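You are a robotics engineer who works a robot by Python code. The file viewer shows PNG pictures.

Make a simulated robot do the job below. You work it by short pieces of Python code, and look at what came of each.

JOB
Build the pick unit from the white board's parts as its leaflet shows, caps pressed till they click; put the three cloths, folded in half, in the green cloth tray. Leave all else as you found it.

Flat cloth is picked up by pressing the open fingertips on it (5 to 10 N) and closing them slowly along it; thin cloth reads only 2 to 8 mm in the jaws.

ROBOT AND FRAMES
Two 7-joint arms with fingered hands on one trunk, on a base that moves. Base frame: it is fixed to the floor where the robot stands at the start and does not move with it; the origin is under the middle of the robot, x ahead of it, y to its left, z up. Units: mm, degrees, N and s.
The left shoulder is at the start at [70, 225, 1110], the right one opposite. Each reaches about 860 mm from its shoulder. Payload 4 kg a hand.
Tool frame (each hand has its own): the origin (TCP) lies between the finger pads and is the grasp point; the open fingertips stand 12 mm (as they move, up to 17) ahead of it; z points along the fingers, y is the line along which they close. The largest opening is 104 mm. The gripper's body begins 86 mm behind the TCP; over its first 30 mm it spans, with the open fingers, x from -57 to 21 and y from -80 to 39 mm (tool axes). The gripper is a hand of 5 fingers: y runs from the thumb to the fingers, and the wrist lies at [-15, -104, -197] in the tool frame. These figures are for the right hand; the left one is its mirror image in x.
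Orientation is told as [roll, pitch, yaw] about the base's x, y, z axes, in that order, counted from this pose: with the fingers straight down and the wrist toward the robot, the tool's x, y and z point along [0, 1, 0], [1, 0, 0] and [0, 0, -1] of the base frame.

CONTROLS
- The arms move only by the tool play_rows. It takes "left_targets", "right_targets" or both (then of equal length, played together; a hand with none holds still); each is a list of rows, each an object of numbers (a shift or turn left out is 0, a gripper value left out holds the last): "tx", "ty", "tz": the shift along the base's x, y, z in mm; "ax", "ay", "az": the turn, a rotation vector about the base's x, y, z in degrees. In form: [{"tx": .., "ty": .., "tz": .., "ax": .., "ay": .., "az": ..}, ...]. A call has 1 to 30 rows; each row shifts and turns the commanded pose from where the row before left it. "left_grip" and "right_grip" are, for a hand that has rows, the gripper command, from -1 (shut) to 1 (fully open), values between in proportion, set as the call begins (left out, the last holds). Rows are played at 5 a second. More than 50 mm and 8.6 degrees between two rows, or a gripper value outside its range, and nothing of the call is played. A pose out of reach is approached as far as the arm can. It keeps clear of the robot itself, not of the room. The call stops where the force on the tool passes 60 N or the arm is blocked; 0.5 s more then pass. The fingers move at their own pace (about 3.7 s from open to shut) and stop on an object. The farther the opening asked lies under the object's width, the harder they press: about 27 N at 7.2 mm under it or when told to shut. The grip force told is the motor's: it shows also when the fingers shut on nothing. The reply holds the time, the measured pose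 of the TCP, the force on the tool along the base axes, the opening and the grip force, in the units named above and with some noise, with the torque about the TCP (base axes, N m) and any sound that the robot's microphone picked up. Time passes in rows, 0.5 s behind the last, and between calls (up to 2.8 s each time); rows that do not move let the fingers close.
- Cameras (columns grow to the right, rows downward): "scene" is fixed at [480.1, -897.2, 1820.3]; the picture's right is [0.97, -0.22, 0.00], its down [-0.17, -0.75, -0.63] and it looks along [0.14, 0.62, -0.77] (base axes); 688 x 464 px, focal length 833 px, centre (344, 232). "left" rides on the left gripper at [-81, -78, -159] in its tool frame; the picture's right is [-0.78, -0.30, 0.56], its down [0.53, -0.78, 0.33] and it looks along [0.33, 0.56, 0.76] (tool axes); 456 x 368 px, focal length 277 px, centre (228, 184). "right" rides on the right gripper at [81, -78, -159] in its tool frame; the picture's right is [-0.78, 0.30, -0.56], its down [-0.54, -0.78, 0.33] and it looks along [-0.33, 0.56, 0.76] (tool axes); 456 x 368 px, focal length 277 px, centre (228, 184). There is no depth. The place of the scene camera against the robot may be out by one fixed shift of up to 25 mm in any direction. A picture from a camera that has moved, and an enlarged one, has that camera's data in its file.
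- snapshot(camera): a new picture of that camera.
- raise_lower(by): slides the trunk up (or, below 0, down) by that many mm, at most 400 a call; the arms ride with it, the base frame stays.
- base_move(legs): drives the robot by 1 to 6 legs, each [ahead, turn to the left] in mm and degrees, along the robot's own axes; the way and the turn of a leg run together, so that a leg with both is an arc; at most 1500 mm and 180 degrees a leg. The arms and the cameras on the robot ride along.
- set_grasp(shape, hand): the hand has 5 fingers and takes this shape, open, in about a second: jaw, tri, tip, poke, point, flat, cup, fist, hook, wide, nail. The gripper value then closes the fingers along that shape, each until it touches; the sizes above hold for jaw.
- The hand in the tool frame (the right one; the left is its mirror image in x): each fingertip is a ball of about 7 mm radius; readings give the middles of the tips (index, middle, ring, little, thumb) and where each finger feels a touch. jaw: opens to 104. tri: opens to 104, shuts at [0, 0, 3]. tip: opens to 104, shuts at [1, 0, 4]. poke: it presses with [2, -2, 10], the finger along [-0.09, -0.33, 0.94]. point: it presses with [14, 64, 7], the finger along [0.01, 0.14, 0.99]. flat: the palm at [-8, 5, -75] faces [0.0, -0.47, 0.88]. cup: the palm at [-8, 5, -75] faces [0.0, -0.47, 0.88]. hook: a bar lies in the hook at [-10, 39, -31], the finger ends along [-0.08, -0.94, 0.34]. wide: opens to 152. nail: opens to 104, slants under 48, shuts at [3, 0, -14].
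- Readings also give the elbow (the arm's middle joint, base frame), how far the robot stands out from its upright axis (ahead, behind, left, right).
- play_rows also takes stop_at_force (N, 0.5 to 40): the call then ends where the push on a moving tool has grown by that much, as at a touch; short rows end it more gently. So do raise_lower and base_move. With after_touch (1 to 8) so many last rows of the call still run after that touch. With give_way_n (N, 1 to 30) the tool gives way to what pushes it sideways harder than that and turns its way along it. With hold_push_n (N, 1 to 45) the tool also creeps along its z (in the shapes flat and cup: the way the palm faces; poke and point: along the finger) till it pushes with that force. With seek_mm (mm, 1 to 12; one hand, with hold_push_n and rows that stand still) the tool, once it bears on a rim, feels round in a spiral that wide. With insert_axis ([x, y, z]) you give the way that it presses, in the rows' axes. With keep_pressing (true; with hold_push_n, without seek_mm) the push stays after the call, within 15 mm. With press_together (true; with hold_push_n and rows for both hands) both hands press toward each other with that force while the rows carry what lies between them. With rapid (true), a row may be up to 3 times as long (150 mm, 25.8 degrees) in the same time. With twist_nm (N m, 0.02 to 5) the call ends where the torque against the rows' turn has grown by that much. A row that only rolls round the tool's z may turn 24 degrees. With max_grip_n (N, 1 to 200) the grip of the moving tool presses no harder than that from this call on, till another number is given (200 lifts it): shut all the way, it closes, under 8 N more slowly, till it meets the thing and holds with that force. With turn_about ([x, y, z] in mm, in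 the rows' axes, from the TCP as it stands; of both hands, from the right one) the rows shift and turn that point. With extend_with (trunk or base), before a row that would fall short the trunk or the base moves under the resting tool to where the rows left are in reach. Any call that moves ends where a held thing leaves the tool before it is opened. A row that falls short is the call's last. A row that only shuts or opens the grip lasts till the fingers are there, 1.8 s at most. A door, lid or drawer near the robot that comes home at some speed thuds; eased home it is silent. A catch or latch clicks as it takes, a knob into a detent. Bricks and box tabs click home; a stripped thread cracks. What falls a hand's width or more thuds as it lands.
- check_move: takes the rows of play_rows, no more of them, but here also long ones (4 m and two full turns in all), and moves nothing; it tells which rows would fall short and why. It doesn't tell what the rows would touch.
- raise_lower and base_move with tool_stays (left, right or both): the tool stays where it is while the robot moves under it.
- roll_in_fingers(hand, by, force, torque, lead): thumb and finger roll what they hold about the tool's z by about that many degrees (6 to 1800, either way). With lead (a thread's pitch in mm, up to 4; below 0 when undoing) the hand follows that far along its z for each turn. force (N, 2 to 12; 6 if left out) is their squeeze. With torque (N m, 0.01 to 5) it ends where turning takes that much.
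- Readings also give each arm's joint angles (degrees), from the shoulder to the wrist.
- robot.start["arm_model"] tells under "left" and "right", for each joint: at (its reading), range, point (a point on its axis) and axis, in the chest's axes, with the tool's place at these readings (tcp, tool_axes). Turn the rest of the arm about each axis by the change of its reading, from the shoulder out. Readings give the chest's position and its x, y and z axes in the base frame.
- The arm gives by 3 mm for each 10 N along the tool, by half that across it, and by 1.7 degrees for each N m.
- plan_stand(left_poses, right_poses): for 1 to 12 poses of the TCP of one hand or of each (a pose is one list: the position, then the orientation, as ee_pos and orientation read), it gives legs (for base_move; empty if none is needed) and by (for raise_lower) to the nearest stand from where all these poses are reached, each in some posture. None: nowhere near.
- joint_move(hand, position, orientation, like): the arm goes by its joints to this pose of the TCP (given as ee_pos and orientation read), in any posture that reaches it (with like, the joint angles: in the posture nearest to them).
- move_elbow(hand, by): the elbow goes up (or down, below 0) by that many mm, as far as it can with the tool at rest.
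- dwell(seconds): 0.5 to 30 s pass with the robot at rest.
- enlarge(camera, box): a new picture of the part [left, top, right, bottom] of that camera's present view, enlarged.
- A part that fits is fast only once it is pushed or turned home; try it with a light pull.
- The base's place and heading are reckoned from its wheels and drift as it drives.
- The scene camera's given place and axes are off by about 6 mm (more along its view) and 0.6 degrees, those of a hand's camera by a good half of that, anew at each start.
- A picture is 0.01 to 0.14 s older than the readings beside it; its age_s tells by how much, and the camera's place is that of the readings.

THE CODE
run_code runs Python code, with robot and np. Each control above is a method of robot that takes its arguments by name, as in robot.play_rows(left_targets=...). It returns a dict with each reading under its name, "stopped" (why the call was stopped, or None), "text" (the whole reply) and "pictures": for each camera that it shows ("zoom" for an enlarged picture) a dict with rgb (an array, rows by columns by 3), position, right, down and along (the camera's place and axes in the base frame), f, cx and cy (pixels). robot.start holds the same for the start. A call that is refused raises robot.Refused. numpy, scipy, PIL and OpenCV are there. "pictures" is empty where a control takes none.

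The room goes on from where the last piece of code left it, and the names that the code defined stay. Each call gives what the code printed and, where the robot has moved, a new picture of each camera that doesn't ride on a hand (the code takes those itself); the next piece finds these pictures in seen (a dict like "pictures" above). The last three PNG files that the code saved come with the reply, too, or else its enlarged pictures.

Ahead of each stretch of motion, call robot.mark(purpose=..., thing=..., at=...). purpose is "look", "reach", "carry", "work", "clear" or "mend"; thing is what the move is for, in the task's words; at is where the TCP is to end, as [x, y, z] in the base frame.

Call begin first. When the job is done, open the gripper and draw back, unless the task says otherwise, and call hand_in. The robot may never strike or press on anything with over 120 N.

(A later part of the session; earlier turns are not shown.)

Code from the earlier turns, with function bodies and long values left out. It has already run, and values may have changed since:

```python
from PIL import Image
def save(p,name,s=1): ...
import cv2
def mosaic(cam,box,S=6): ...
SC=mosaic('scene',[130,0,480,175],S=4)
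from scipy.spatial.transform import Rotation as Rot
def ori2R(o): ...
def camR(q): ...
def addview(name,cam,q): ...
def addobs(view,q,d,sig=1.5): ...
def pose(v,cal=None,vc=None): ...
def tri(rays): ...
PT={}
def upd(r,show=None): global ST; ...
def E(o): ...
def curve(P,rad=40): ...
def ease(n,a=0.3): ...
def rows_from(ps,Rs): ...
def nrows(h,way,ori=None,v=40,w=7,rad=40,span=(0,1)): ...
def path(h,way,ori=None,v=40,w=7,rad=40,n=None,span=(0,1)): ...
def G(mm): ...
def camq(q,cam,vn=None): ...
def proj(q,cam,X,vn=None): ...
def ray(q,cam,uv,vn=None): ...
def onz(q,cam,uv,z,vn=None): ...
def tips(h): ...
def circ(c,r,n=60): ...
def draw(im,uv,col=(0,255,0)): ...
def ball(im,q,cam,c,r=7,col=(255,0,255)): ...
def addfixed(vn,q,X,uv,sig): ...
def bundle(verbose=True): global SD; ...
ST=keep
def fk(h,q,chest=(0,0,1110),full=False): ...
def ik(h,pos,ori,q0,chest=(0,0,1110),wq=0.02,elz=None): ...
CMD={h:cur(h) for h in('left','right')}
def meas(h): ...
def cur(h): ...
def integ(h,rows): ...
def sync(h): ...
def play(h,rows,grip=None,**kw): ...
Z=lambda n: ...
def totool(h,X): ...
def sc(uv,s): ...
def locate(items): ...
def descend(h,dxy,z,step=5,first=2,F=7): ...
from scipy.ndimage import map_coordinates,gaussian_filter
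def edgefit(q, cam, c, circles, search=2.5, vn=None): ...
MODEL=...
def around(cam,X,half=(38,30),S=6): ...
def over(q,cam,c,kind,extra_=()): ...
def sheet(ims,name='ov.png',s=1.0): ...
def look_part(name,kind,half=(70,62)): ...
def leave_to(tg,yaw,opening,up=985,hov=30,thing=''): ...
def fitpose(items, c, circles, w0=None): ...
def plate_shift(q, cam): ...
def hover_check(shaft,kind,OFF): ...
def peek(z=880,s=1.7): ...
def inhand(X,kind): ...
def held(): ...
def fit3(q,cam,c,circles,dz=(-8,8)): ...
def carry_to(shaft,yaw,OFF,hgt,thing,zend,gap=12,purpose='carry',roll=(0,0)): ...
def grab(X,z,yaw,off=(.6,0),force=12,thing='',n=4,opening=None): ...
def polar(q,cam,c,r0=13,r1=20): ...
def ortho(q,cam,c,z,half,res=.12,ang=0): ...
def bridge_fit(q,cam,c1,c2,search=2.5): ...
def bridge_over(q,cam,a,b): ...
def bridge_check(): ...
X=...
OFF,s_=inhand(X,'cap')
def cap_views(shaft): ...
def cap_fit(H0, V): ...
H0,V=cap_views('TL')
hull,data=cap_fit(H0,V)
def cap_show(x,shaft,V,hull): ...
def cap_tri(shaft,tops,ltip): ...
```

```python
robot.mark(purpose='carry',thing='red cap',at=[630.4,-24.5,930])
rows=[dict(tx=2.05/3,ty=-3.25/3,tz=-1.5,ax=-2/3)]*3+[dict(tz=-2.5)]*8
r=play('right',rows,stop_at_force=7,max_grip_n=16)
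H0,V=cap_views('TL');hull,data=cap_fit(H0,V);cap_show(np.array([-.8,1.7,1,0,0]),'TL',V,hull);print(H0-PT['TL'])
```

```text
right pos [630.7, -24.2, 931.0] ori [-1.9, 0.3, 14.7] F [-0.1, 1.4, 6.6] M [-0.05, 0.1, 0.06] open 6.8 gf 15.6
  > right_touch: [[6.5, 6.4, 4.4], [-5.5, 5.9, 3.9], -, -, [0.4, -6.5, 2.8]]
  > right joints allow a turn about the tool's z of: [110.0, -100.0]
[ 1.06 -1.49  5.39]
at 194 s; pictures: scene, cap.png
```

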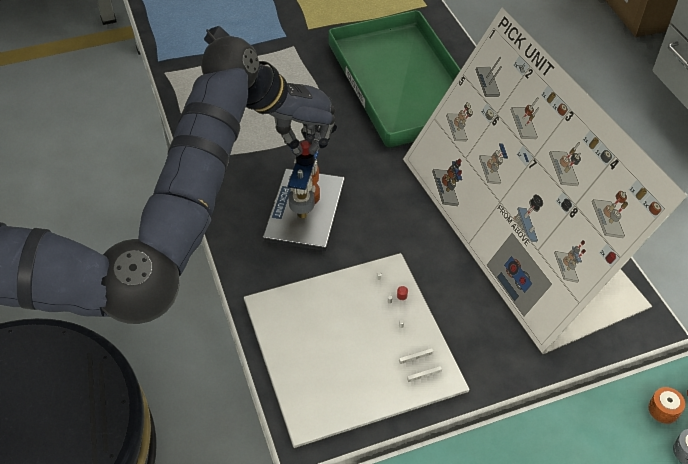

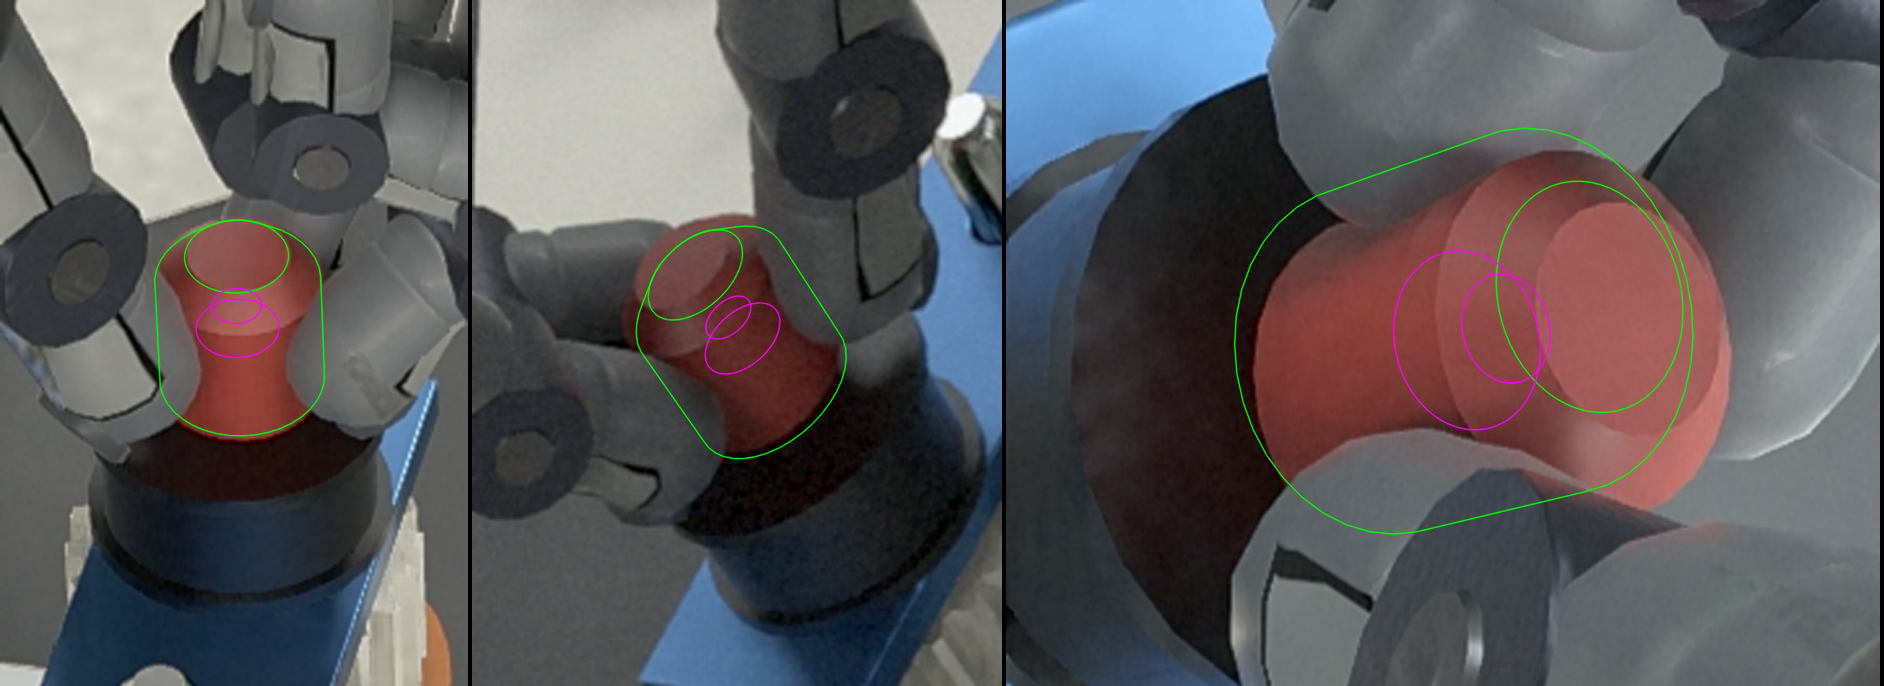

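```python
robot.mark(purpose='work',thing='red cap',at=[630.7,-24.2,929])
r=play('right',Z(7),hold_push_n=18)
H0,V=cap_views('TL');hull,data=cap_fit(H0,V);cap_show(np.array([-.8,1.7,1,0,0]),'TL',V,hull);print(H0-PT['TL'])
```

```text
right pos [630.7, -23.9, 928.7] ori [-1.8, -0.2, 14.8] F [1.5, 3.5, 18.0] M [-0.3, 0.01, 0.02] open 8.0 gf 16.0
  > left_mean force: [-0.03, -1.73, -0.17]
  > right_mean force: [-0.28, 2.82, 14.38]
  > right_touch: [[7.4, 7.0, 4.8], [-6.1, 4.4, 6.2], -, -, [-0.1, -7.0, 3.0]]
  > right joints allow a turn about the tool's z of: [110.0, -100.0]
  > heard: snap
[ 1.01 -1.21  3.1 ]
at 197 s; pictures: scene, cap.png
```

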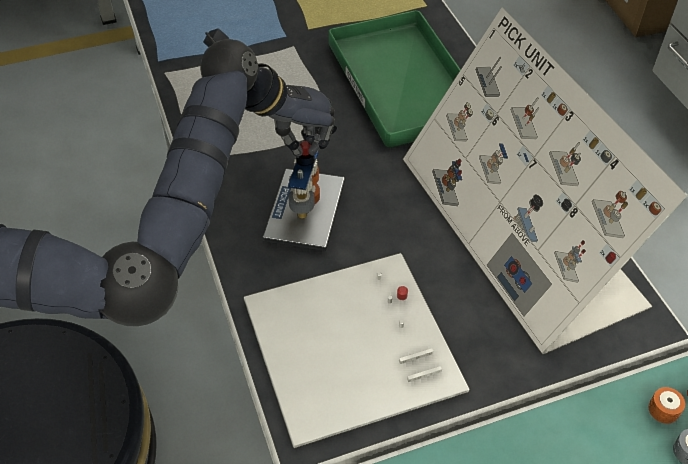

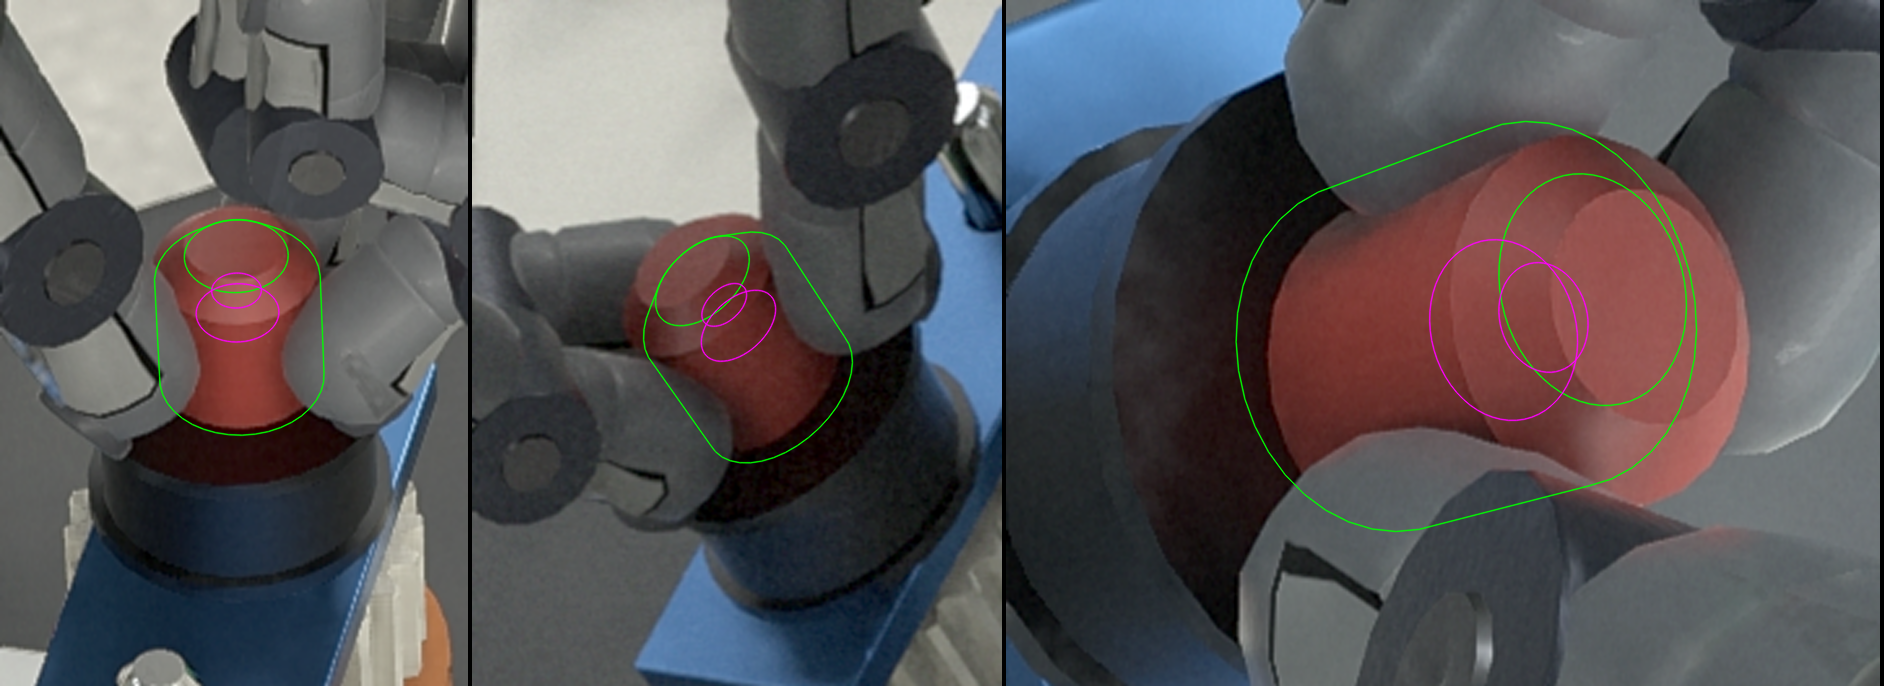

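```python
def light_pull(target=-4.5):
    for i in range(3):
        Fz=ST['right_ft_force'][2]
        if Fz<target+1.5: break
        d=min(6.5,(Fz-target)*.3)
        play('right',[dict(tz=d/3)]*3+Z(2))
        if ST['right_ee_pos'][2]>z0+4: break
z0=ST['right_ee_pos'][2]
light_pull()
H0,V=cap_views('TL');hull,data=cap_fit(H0,V);cap_show(np.array([-.8,1.7,1,0,0]),'TL',V,hull);print(H0-PT['TL'])
```

```text
right pos [631.3, -24.7, 929.1] ori [-2.0, 0.5, 14.7] F [0.2, 3.6, 7.4] M [-0.3, 0.21, -0.16] open 8.4 gf 16.0
  > left_mean force: [0.21, -0.9, 0.81]
  > right_mean force: [0.03, 3.32, 8.1]
  > right_touch: [[7.5, 6.5, 2.2], [-4.2, 6.8, 6.7], -, -, [-0.9, -7.4, 2.1]]
  > right joints allow a turn about the tool's z of: [110.0, -100.0]
right pos [631.2, -24.8, 929.5] ori [-2.0, 0.7, 14.7] F [-0.1, 4.2, 3.0] M [-0.31, 0.2, -0.18] open 8.4 gf 15.7
  > left_mean force: [0.21, -0.91, 0.83]
  > right_mean force: [-0.01, 4.14, 3.1]
  > right_touch: [[6.9, 6.6, 2.8], [-3.5, 5.9, 7.3], -, -, [0.3, -7.0, 2.2]]
  > right joints allow a turn about the tool's z of: [110.0, -100.0]
right pos [631.1, -24.9, 929.7] ori [-2.1, 0.9, 14.7] F [0.0, 4.4, 0.4] M [-0.31, 0.23, -0.18] open 8.4 gf 15.7
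  > left_mean force: [0.23, -0.92, 0.82]
  > right_mean force: [-0.09, 4.47, 0.18]
  > right_touch: [[6.7, 6.5, 3.0], [-4.3, 5.7, 7.6], -, -, [0.2, -6.9, 1.9]]
  > right joints allow a turn about the tool's z of: [110.0, -100.0]
[ 1.52 -2.15  4.07]
at 200 s; pictures: scene, cap.png
```

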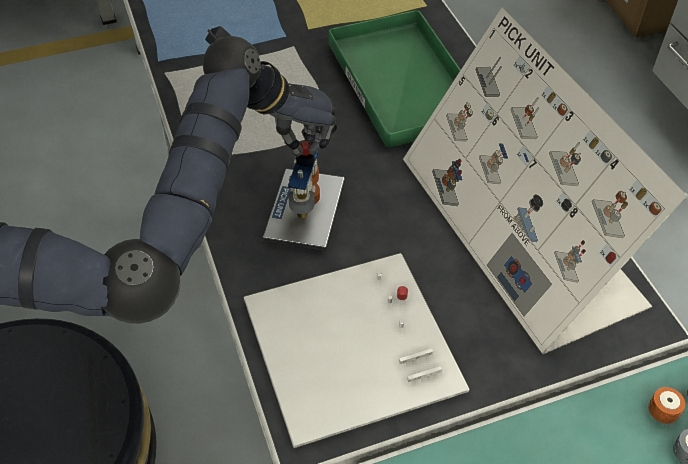

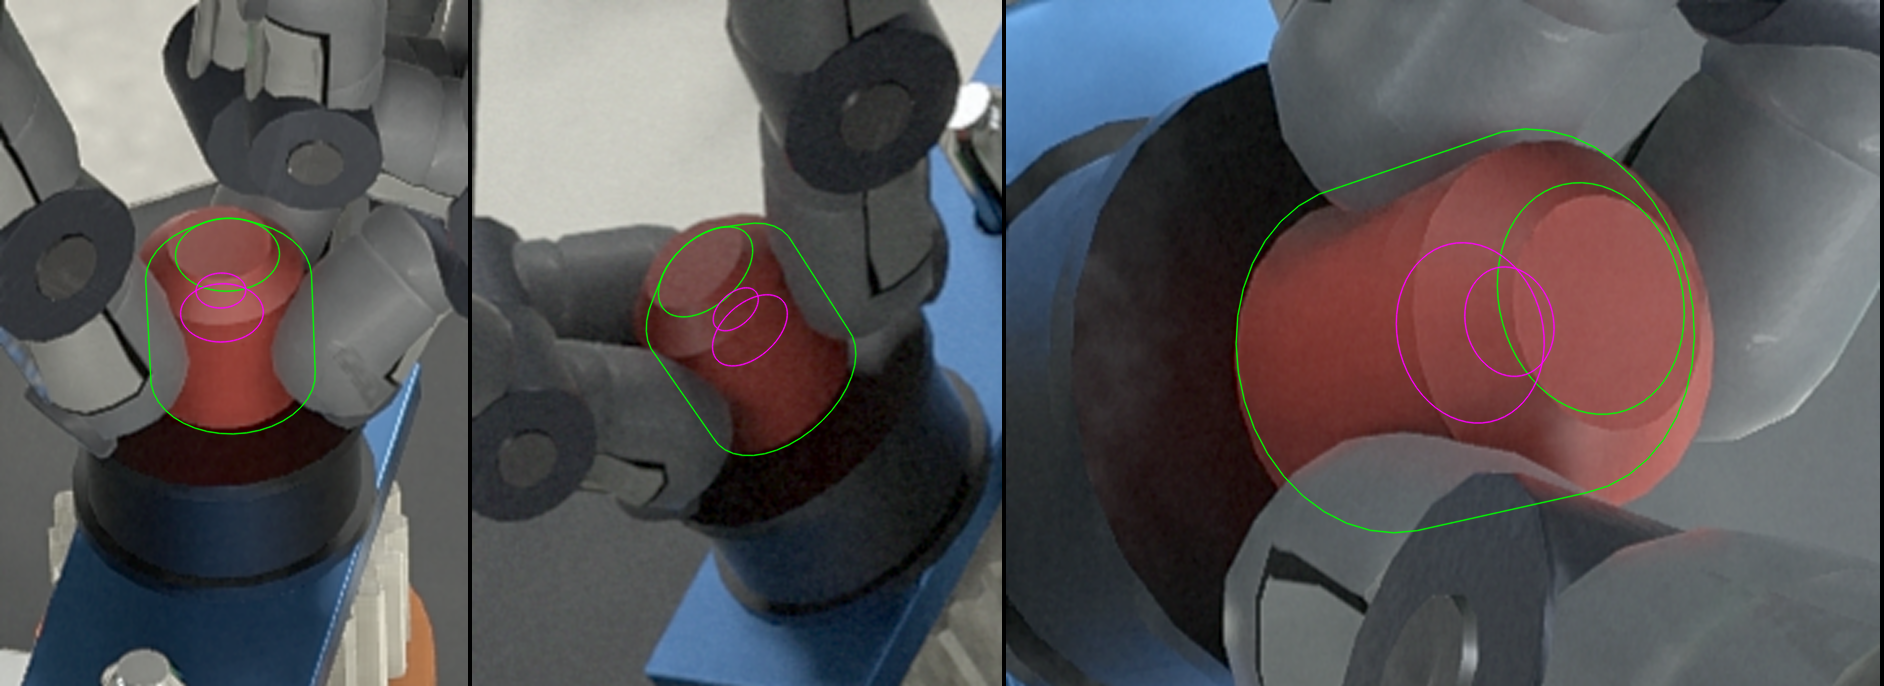

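```python
r=play('right',[dict(tz=1.1,ty=.4)]*2+Z(2))
if ST['right_ee_pos'][2]<931 and ST['right_ft_force'][2]<-1.5:
    robot.mark(purpose='clear',thing='red cap',at=[631,-24,970])
    play('right',Z(2),G(25));CMD['right']=meas('right')
    tg=np.array([*PT['c2'][:2],821.6])-ori2R([0,0,-30])@[.8,0,0]
    leave_to(tg,-30,24,thing='red cap',hov=24,up=995)
    MODEL['cap']=([(5,0),(8,-3.2)],[(8,-17)],17)
    PT['c2'][2]=828.6
    X=look_part('c2','cap')
peek(905)
```

```text
right pos [631.0, -24.0, 930.9] ori [-2.0, 0.9, 14.7] F [-1.7, 4.4, -3.3] M [-0.29, 0.07, -0.16] open 6.1 gf 16.0
  > left_mean force: [0.24, -0.92, 0.82]
  > right_mean force: [-1.69, 3.78, -3.62]
  > right_touch: [[6.7, 5.7, 3.2], [-6.7, 4.3, 5.5], -, -, [-0.4, -6.7, 2.3]]
  > right joints allow a turn about the tool's z of: [110.0, -100.0]
right pos [631.2, -23.9, 930.7] ori [-2.0, 0.9, 14.7] F [-0.9, 2.1, 0.6] M [-0.24, 0.13, -0.14] open 27.0 gf 0.0
  > left_mean force: [0.28, -0.89, 0.74]
  > right_mean force: [-0.96, 2.3, 0.45]
  > right joints allow a turn about the tool's z of: [110.0, -100.0]
right pos [726.6, -241.1, 847.6] ori [0.0, -0.1, -29.8] F [0.9, 1.7, -0.2] M [-0.36, -0.04, -0.08] open 22.4 gf 0.2
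  > right joints allow a turn about the tool's z of: [50.0, -90.0]
c2 seen at [ 727.76 -239.08  828.6 ] expected [ 727.28 -239.45  828.6 ] score 2.97 tool [ 2.33 -0.03 19.  ]
at 206 s; pictures: scene, ov.png, pk.png
```

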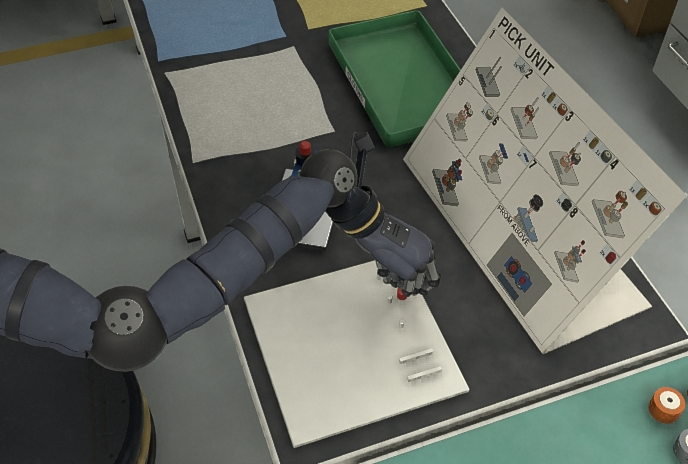

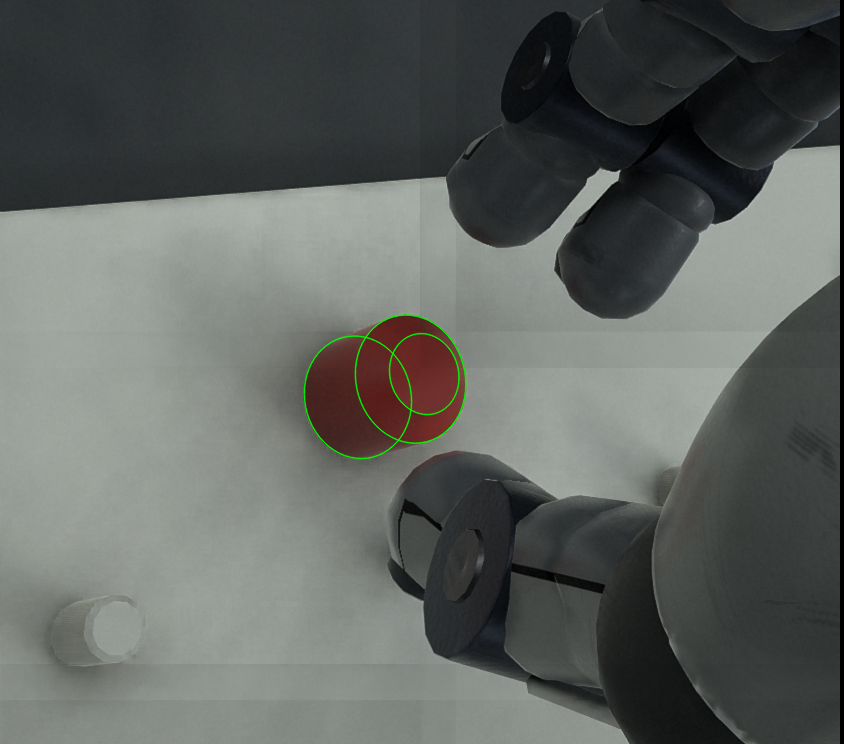

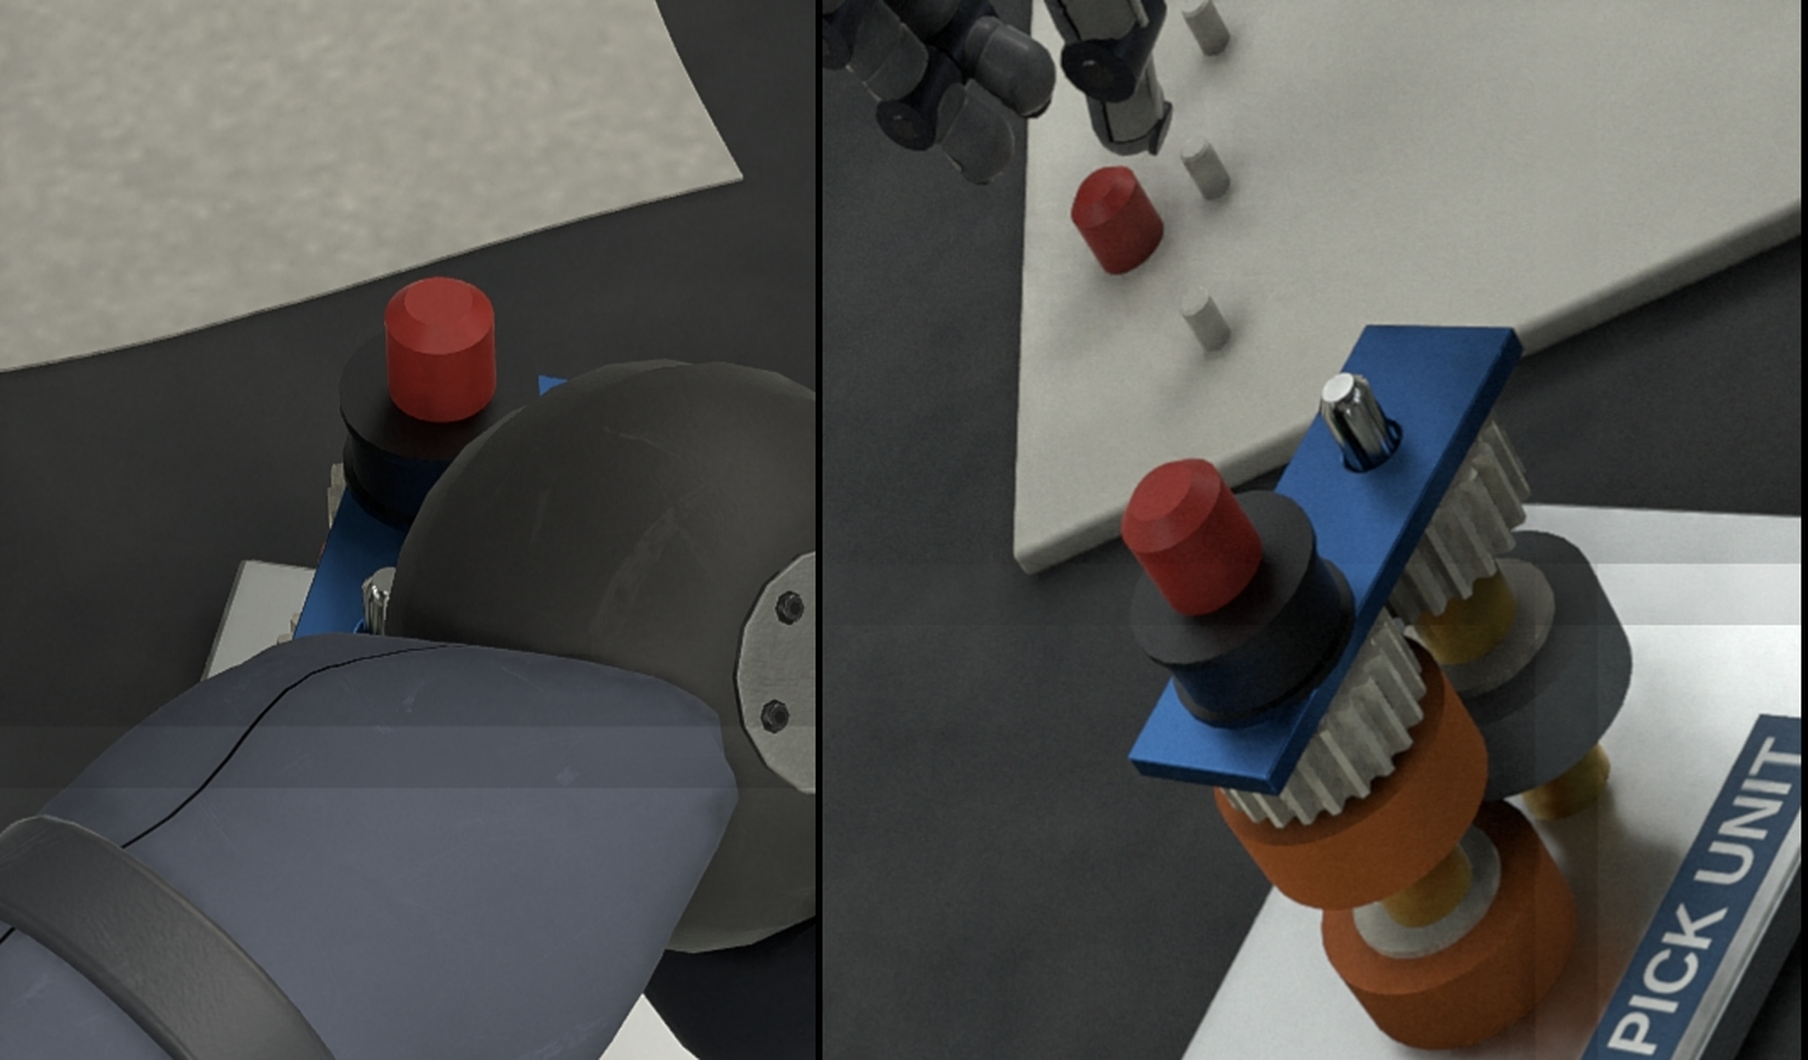

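```python
ok=grab(X,821.8,-30,off=(.8,0),force=12,thing='red cap',n=5)
OFF,s_=inhand(X,'cap')
if ok and held() and s_>1.8 and np.linalg.norm(OFF[:2]-[.7,0])<2.5:
    DS=np.array([-.2,-.5,0])
    carry_to('TS',-22,OFF,17,'red cap',914,gap=10)
    H0,V=cap_views('TS')
    def hull(x,q,cam):
        Rr=Rot.from_rotvec([x[3],x[4],0],degrees=True)
        P=np.vstack([Rr.apply(circ([0,0,dz+8],r_,40))+H0+x[:3]-[0,0,8] for r_,dz in[(8,-17),(8,-3.2),(5,0)]])
        return cv2.convexHull(proj(q,cam,P).astype(np.float32))[:,0]
    print(H0-PT['TS']);cap_show(np.zeros(5),'TS',V,hull)
```

```text
right pos [727.2, -239.4, 821.9] ori [0.0, -0.1, -29.8] F [2.3, 2.0, -0.2] M [-0.21, 0.29, -0.14] open 22.4 gf 0.1
  > right joints allow a turn about the tool's z of: [50.0, -90.0]
right pos [727.4, -239.6, 822.0] ori [0.0, -0.1, -29.8] F [1.9, 1.7, -0.2] M [-0.19, 0.25, -0.09] open 6.8 gf 8.7
  > left_mean force: [-0.48, -1.29, 0.96]
  > right_mean force: [1.94, 1.85, -0.24]
  > right_touch: [[4.6, 4.7, 3.6], [-5.9, 6.6, 4.0], -, -, [-0.9, -8.1, 2.9]]
  > right joints allow a turn about the tool's z of: [50.0, -90.0]
[[7.8, 8.4, 3.6], [-8.4, 11.2, 4.1], [-24.9, -6.4, -64.9], [-36.2, -6.0, -69.9], [-0.1, -13.3, 2.9]]
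in hand [-1.06 -0.88 -6.6 ] 2.77
right pos [616.4, -54.7, 935.7] ori [0.1, 0.0, -22.5] F [-0.1, 0.9, 0.3] M [0.0, -0.03, -0.06] open 6.8 gf 12.2
  > right_touch: [[6.5, 5.2, 3.0], [-5.9, 6.8, 2.8], -, -, [-2.2, -7.9, 2.4]]
  > right joints allow a turn about the tool's z of: [90.0, -150.0]
[-0.86 -0.42 26.39]
at 212 s; pictures: scene, ih.png, cap.png
```

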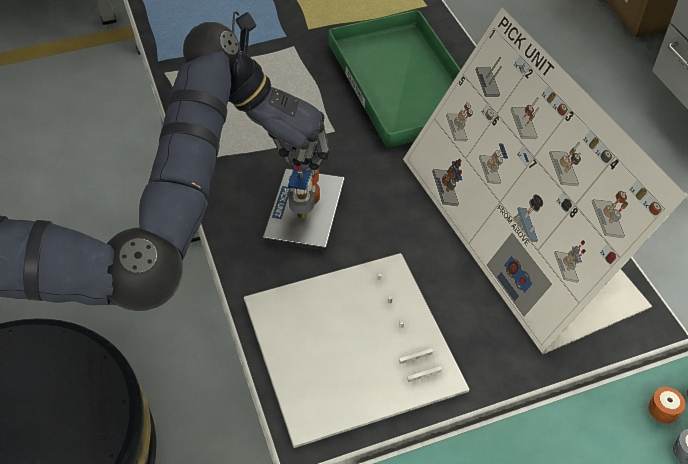

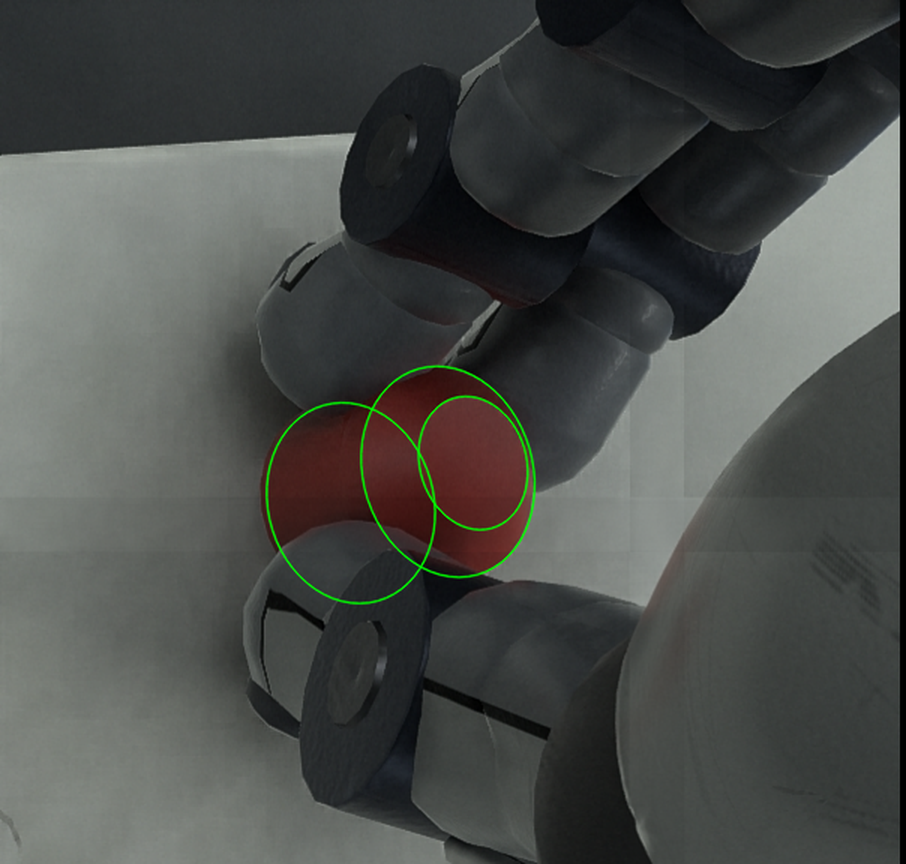

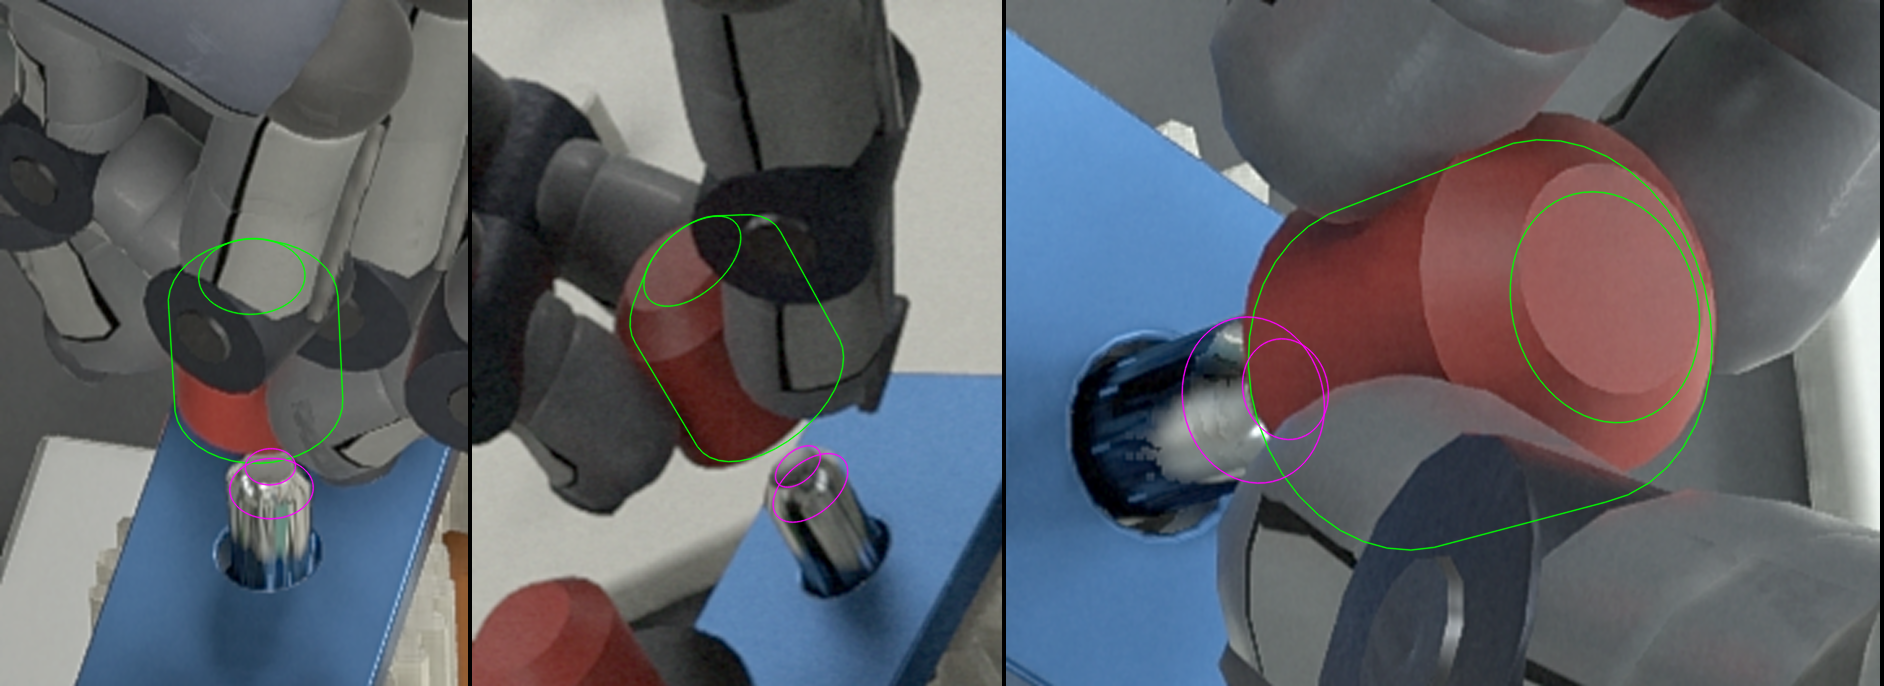

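```python
Xt=cap_tri('TS',[(259,268),(681,264),(1613,278)],(795,466));e=Xt-PT['TS']
assert np.linalg.norm(e[:2])<3
e[1]+=.2
robot.mark(purpose='carry',thing='red cap',at=[616.4-e[0],-54.7-e[1],914])
rows=[dict(tx=float(-e[0]/2),ty=float(-e[1]/2),tz=-2.)]*2+[dict(tz=-2.6)]*8
r=play('right',rows,stop_at_force=8,max_grip_n=16)
H0,V=cap_views('TS');cap_show(np.array([1,.8,0,0,0]),'TS',V,hull);print(H0-PT['TS'])
```

```text
top - tip [-0.   -0.19 26.89] [0.1, 0.32, 0.33]
 scene+left [-0.12  0.02 26.75]
right pos [616.7, -54.9, 915.0] ori [0.3, -0.3, -22.5] F [1.4, -1.9, 6.7] M [0.05, 0.23, 0.02] open 6.8 gf 15.8
  > right_touch: [[5.3, 4.7, 3.1], [-4.4, 7.3, 4.0], -, -, [-0.6, -7.4, 1.9]]
  > right joints allow a turn about the tool's z of: [90.0, -150.0]
[-0.6  -0.63  5.68]
at 215 s; pictures: scene, cap.png
```

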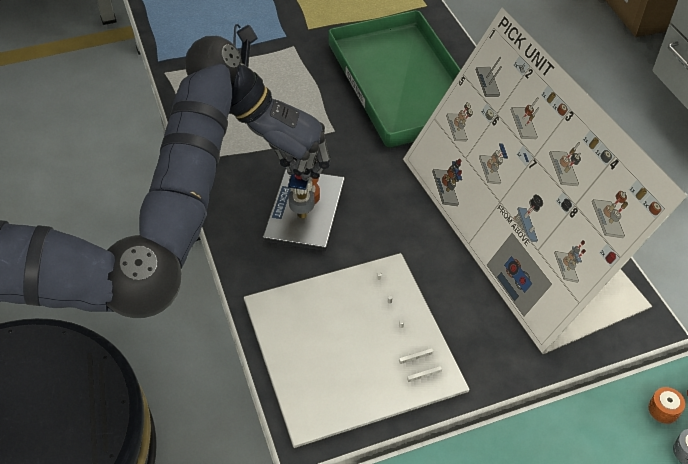

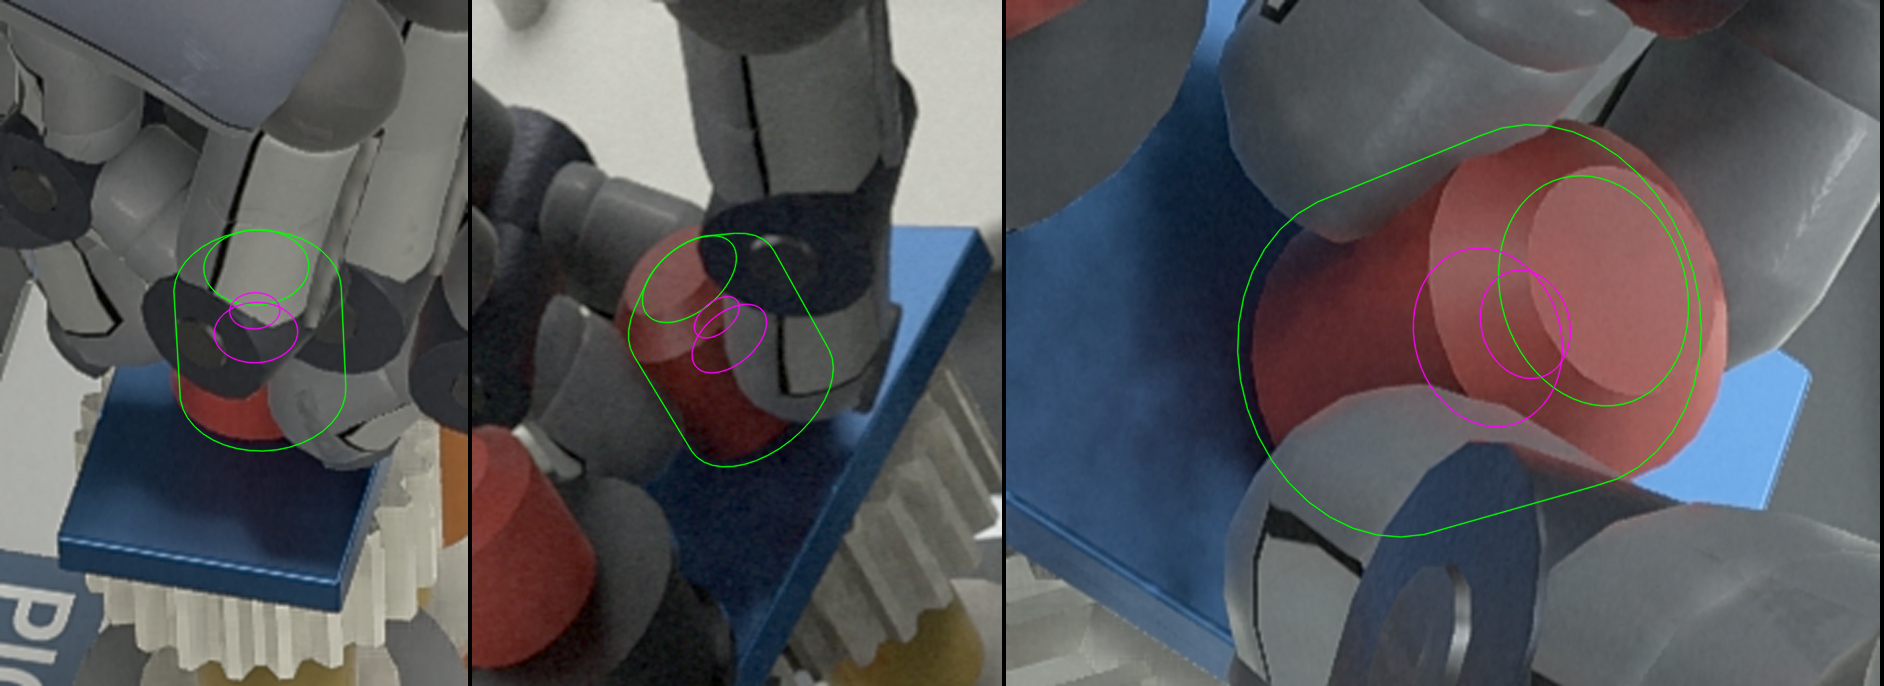

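```python
robot.mark(purpose='work',thing='red cap',at=[616.7,-54.9,913])
r=play('right',Z(7),hold_push_n=18)
if 'snap' in r['text'] or 'click' in r['text']:
    z0=ST['right_ee_pos'][2]
    play('right',[dict(tz=2.7)]*5+Z(2))
H0,V=cap_views('TS');cap_show(np.array([1,.8,0,0,0]),'TS',V,hull);print(H0-PT['TS'])
```

```text
right pos [617.5, -55.1, 912.5] ori [0.6, -0.8, -22.5] F [3.2, -2.4, 17.0] M [-0.03, 0.22, -0.02] open 7.6 gf 16.4
  > left_mean force: [0.75, -1.2, 0.49]
  > right_mean force: [1.74, -1.86, 14.01]
  > right_touch: [[5.4, 4.6, 5.1], [-4.5, 6.8, 4.2], -, -, [-0.3, -7.5, 2.4]]
  > right joints allow a turn about the tool's z of: [90.0, -150.0]
  > heard: snap
right pos [617.2, -55.2, 914.3] ori [0.1, -0.1, -22.4] F [2.1, -0.1, 0.0] M [-0.05, 0.37, 0.12] open 6.8 gf 15.4
  > left_mean force: [-0.74, -1.19, 1.11]
  > right_mean force: [2.24, -0.05, 0.25]
  > right_touch: [[4.9, 4.9, 3.4], [-4.9, 7.4, 3.8], -, -, [0.0, -7.5, 2.0]]
  > right joints allow a turn about the tool's z of: [90.0, -150.0]
[-0.07 -0.92  4.99]
at 218 s; pictures: scene, cap.png
```

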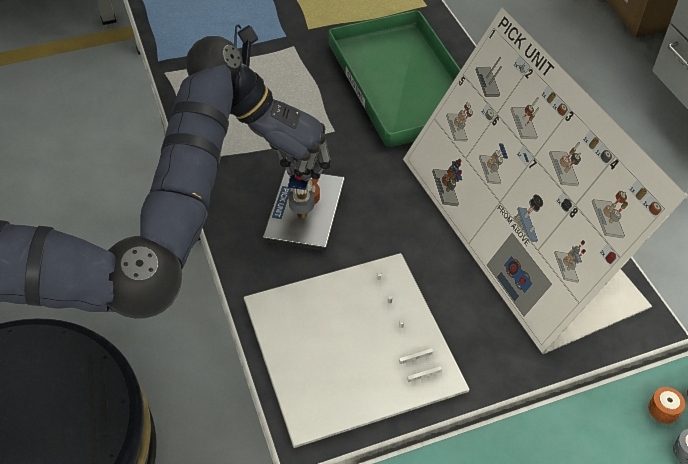

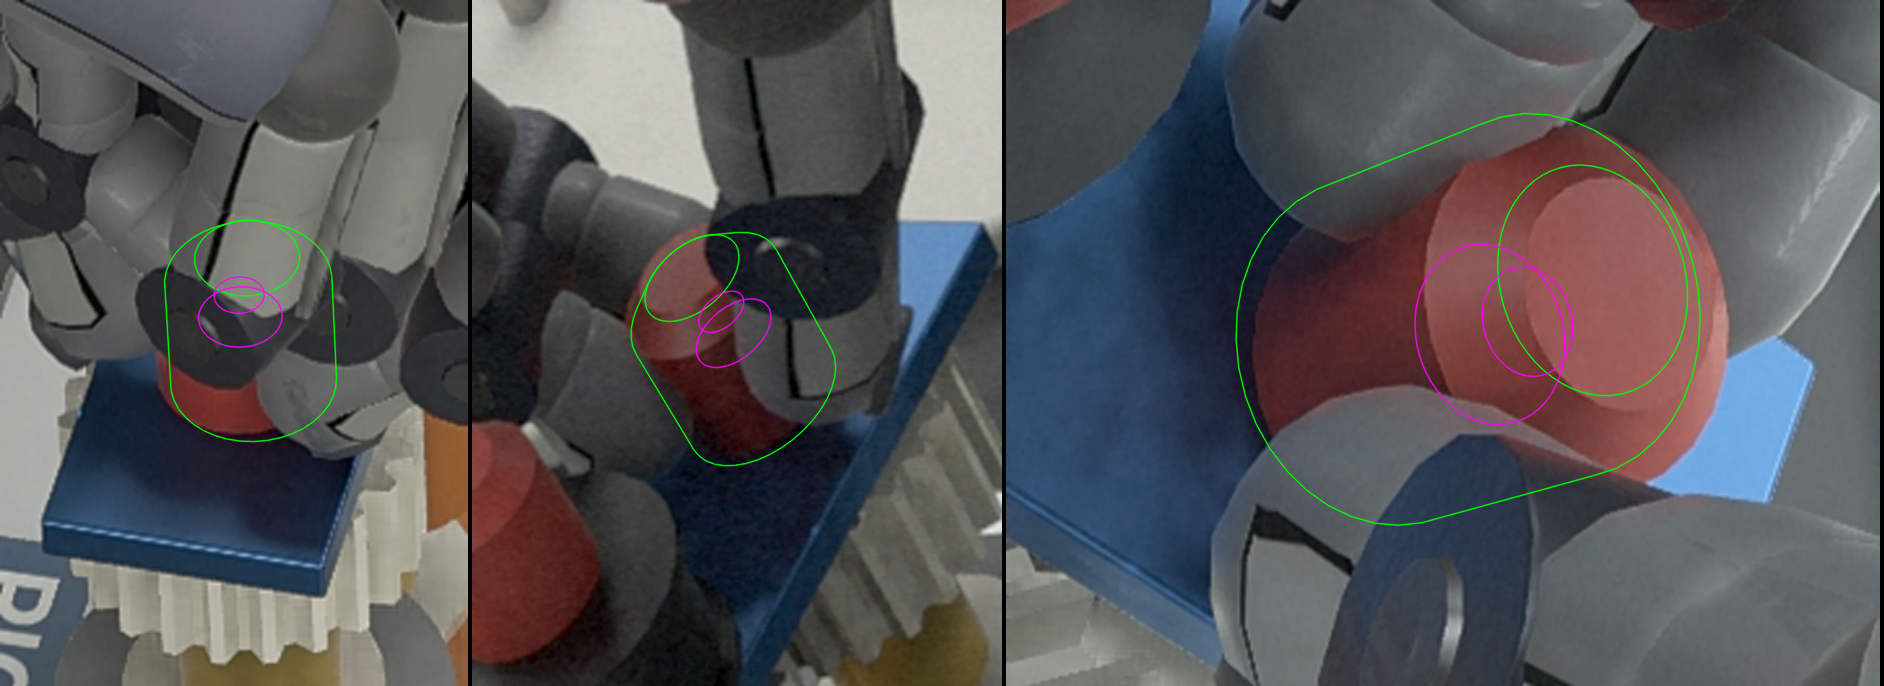

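```python
r=play('right',[dict(tz=1.4)]*2+Z(2))
if ST['right_ee_pos'][2]<916.5 and ST['right_ft_force'][2]<-1.5:
    robot.mark(purpose='clear',thing='red cap',at=[617,-55,970])
    play('right',Z(2),G(25));CMD['right']=meas('right')
TZ=804.0
L2=mosaic('left',[0,0,456,368],S=3)
S2=mosaic('scene',[120,0,500,200],S=4)
def topview(q,cam,z,x=(400,1050),y=(-20,760),res=.6):
    # picture with +x up and +y to the left
    nx=int((x[1]-x[0])/res);ny=int((y[1]-y[0])/res);v,u=np.mgrid[:nx,:ny]
    P=np.stack([x[1]-v*res,y[1]-u*res,0.*u+z],-1).reshape(-1,3)
    p,R=camq(q,cam);uv=proj(q,cam,P);uv[((P-p)@R)[:,2]<10]=-9
    uv=uv.reshape(nx,ny,2).astype(np.float32);im=cv2.remap(q['rgb'],uv[...,0],uv[...,1],cv2.INTER_LINEAR)
    for X_ in range(int(np.ceil(x[0]/50)*50),int(x[1]),50):
        k=int((x[1]-X_)/res);im[k,::3]=(255,0,0);cv2.putText(im,str(X_),(2,k-2),0,.45,(255,255,0),1)
    for Y_ in range(int(np.ceil(y[0]/50)*50),int(y[1]),50):
        k=min(ny-1,int((y[1]-Y_)/res));im[::3,k]=(255,0,0);cv2.putText(im,str(Y_),(k+2,12),0,.45,(255,255,0),1)
    return im
Image.fromarray(topview(SC,'scene',TZ)).save('tv1.png')
Image.fromarray(topview(L2,'left',TZ)).save('tv2.png')
```

```text
right pos [617.0, -55.2, 915.1] ori [0.1, 0.0, -22.4] F [0.9, -0.7, -5.1] M [-0.02, 0.29, 0.06] open 6.5 gf 15.8
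  > left_mean force: [-0.69, -1.38, 0.77]
  > right_mean force: [1.08, -0.53, -4.34]
  > right_touch: [[5.0, 5.0, 3.6], [-5.3, 7.1, 3.5], -, -, [1.1, -7.8, 1.8]]
  > right joints allow a turn about the tool's z of: [90.0, -150.0]
right pos [616.7, -55.0, 915.3] ori [0.1, 0.0, -22.4] F [0.9, -0.2, 1.0] M [-0.02, 0.21, 0.05] open 25.1 gf 0.0
  > left_mean force: [-0.69, -1.37, 0.79]
  > right_mean force: [1.31, -0.48, 0.24]
  > right joints allow a turn about the tool's z of: [90.0, -150.0]
Traceback (most recent call last):
  File "code68", line 20, in <module>
    Image.fromarray(topview(SC,'scene',TZ)).save('tv1.png')
                    ~~~~~~~^^^^^^^^^^^^^^^
  File "code68", line 16, in topview
    k=int((x[1]-X_)/res);im[k,::3]=(255,0,0);cv2.putText(im,str(X_),(2,k-2),0,.45,(255,255,0),1)
                         ~~^^^^^^^
IndexError: index 1083 is out of bounds for axis 0 with size 1083
at 221 s; pictures: scene, 1062_zoom.png, 1063_zoom.png, 1064_zoom.png
```

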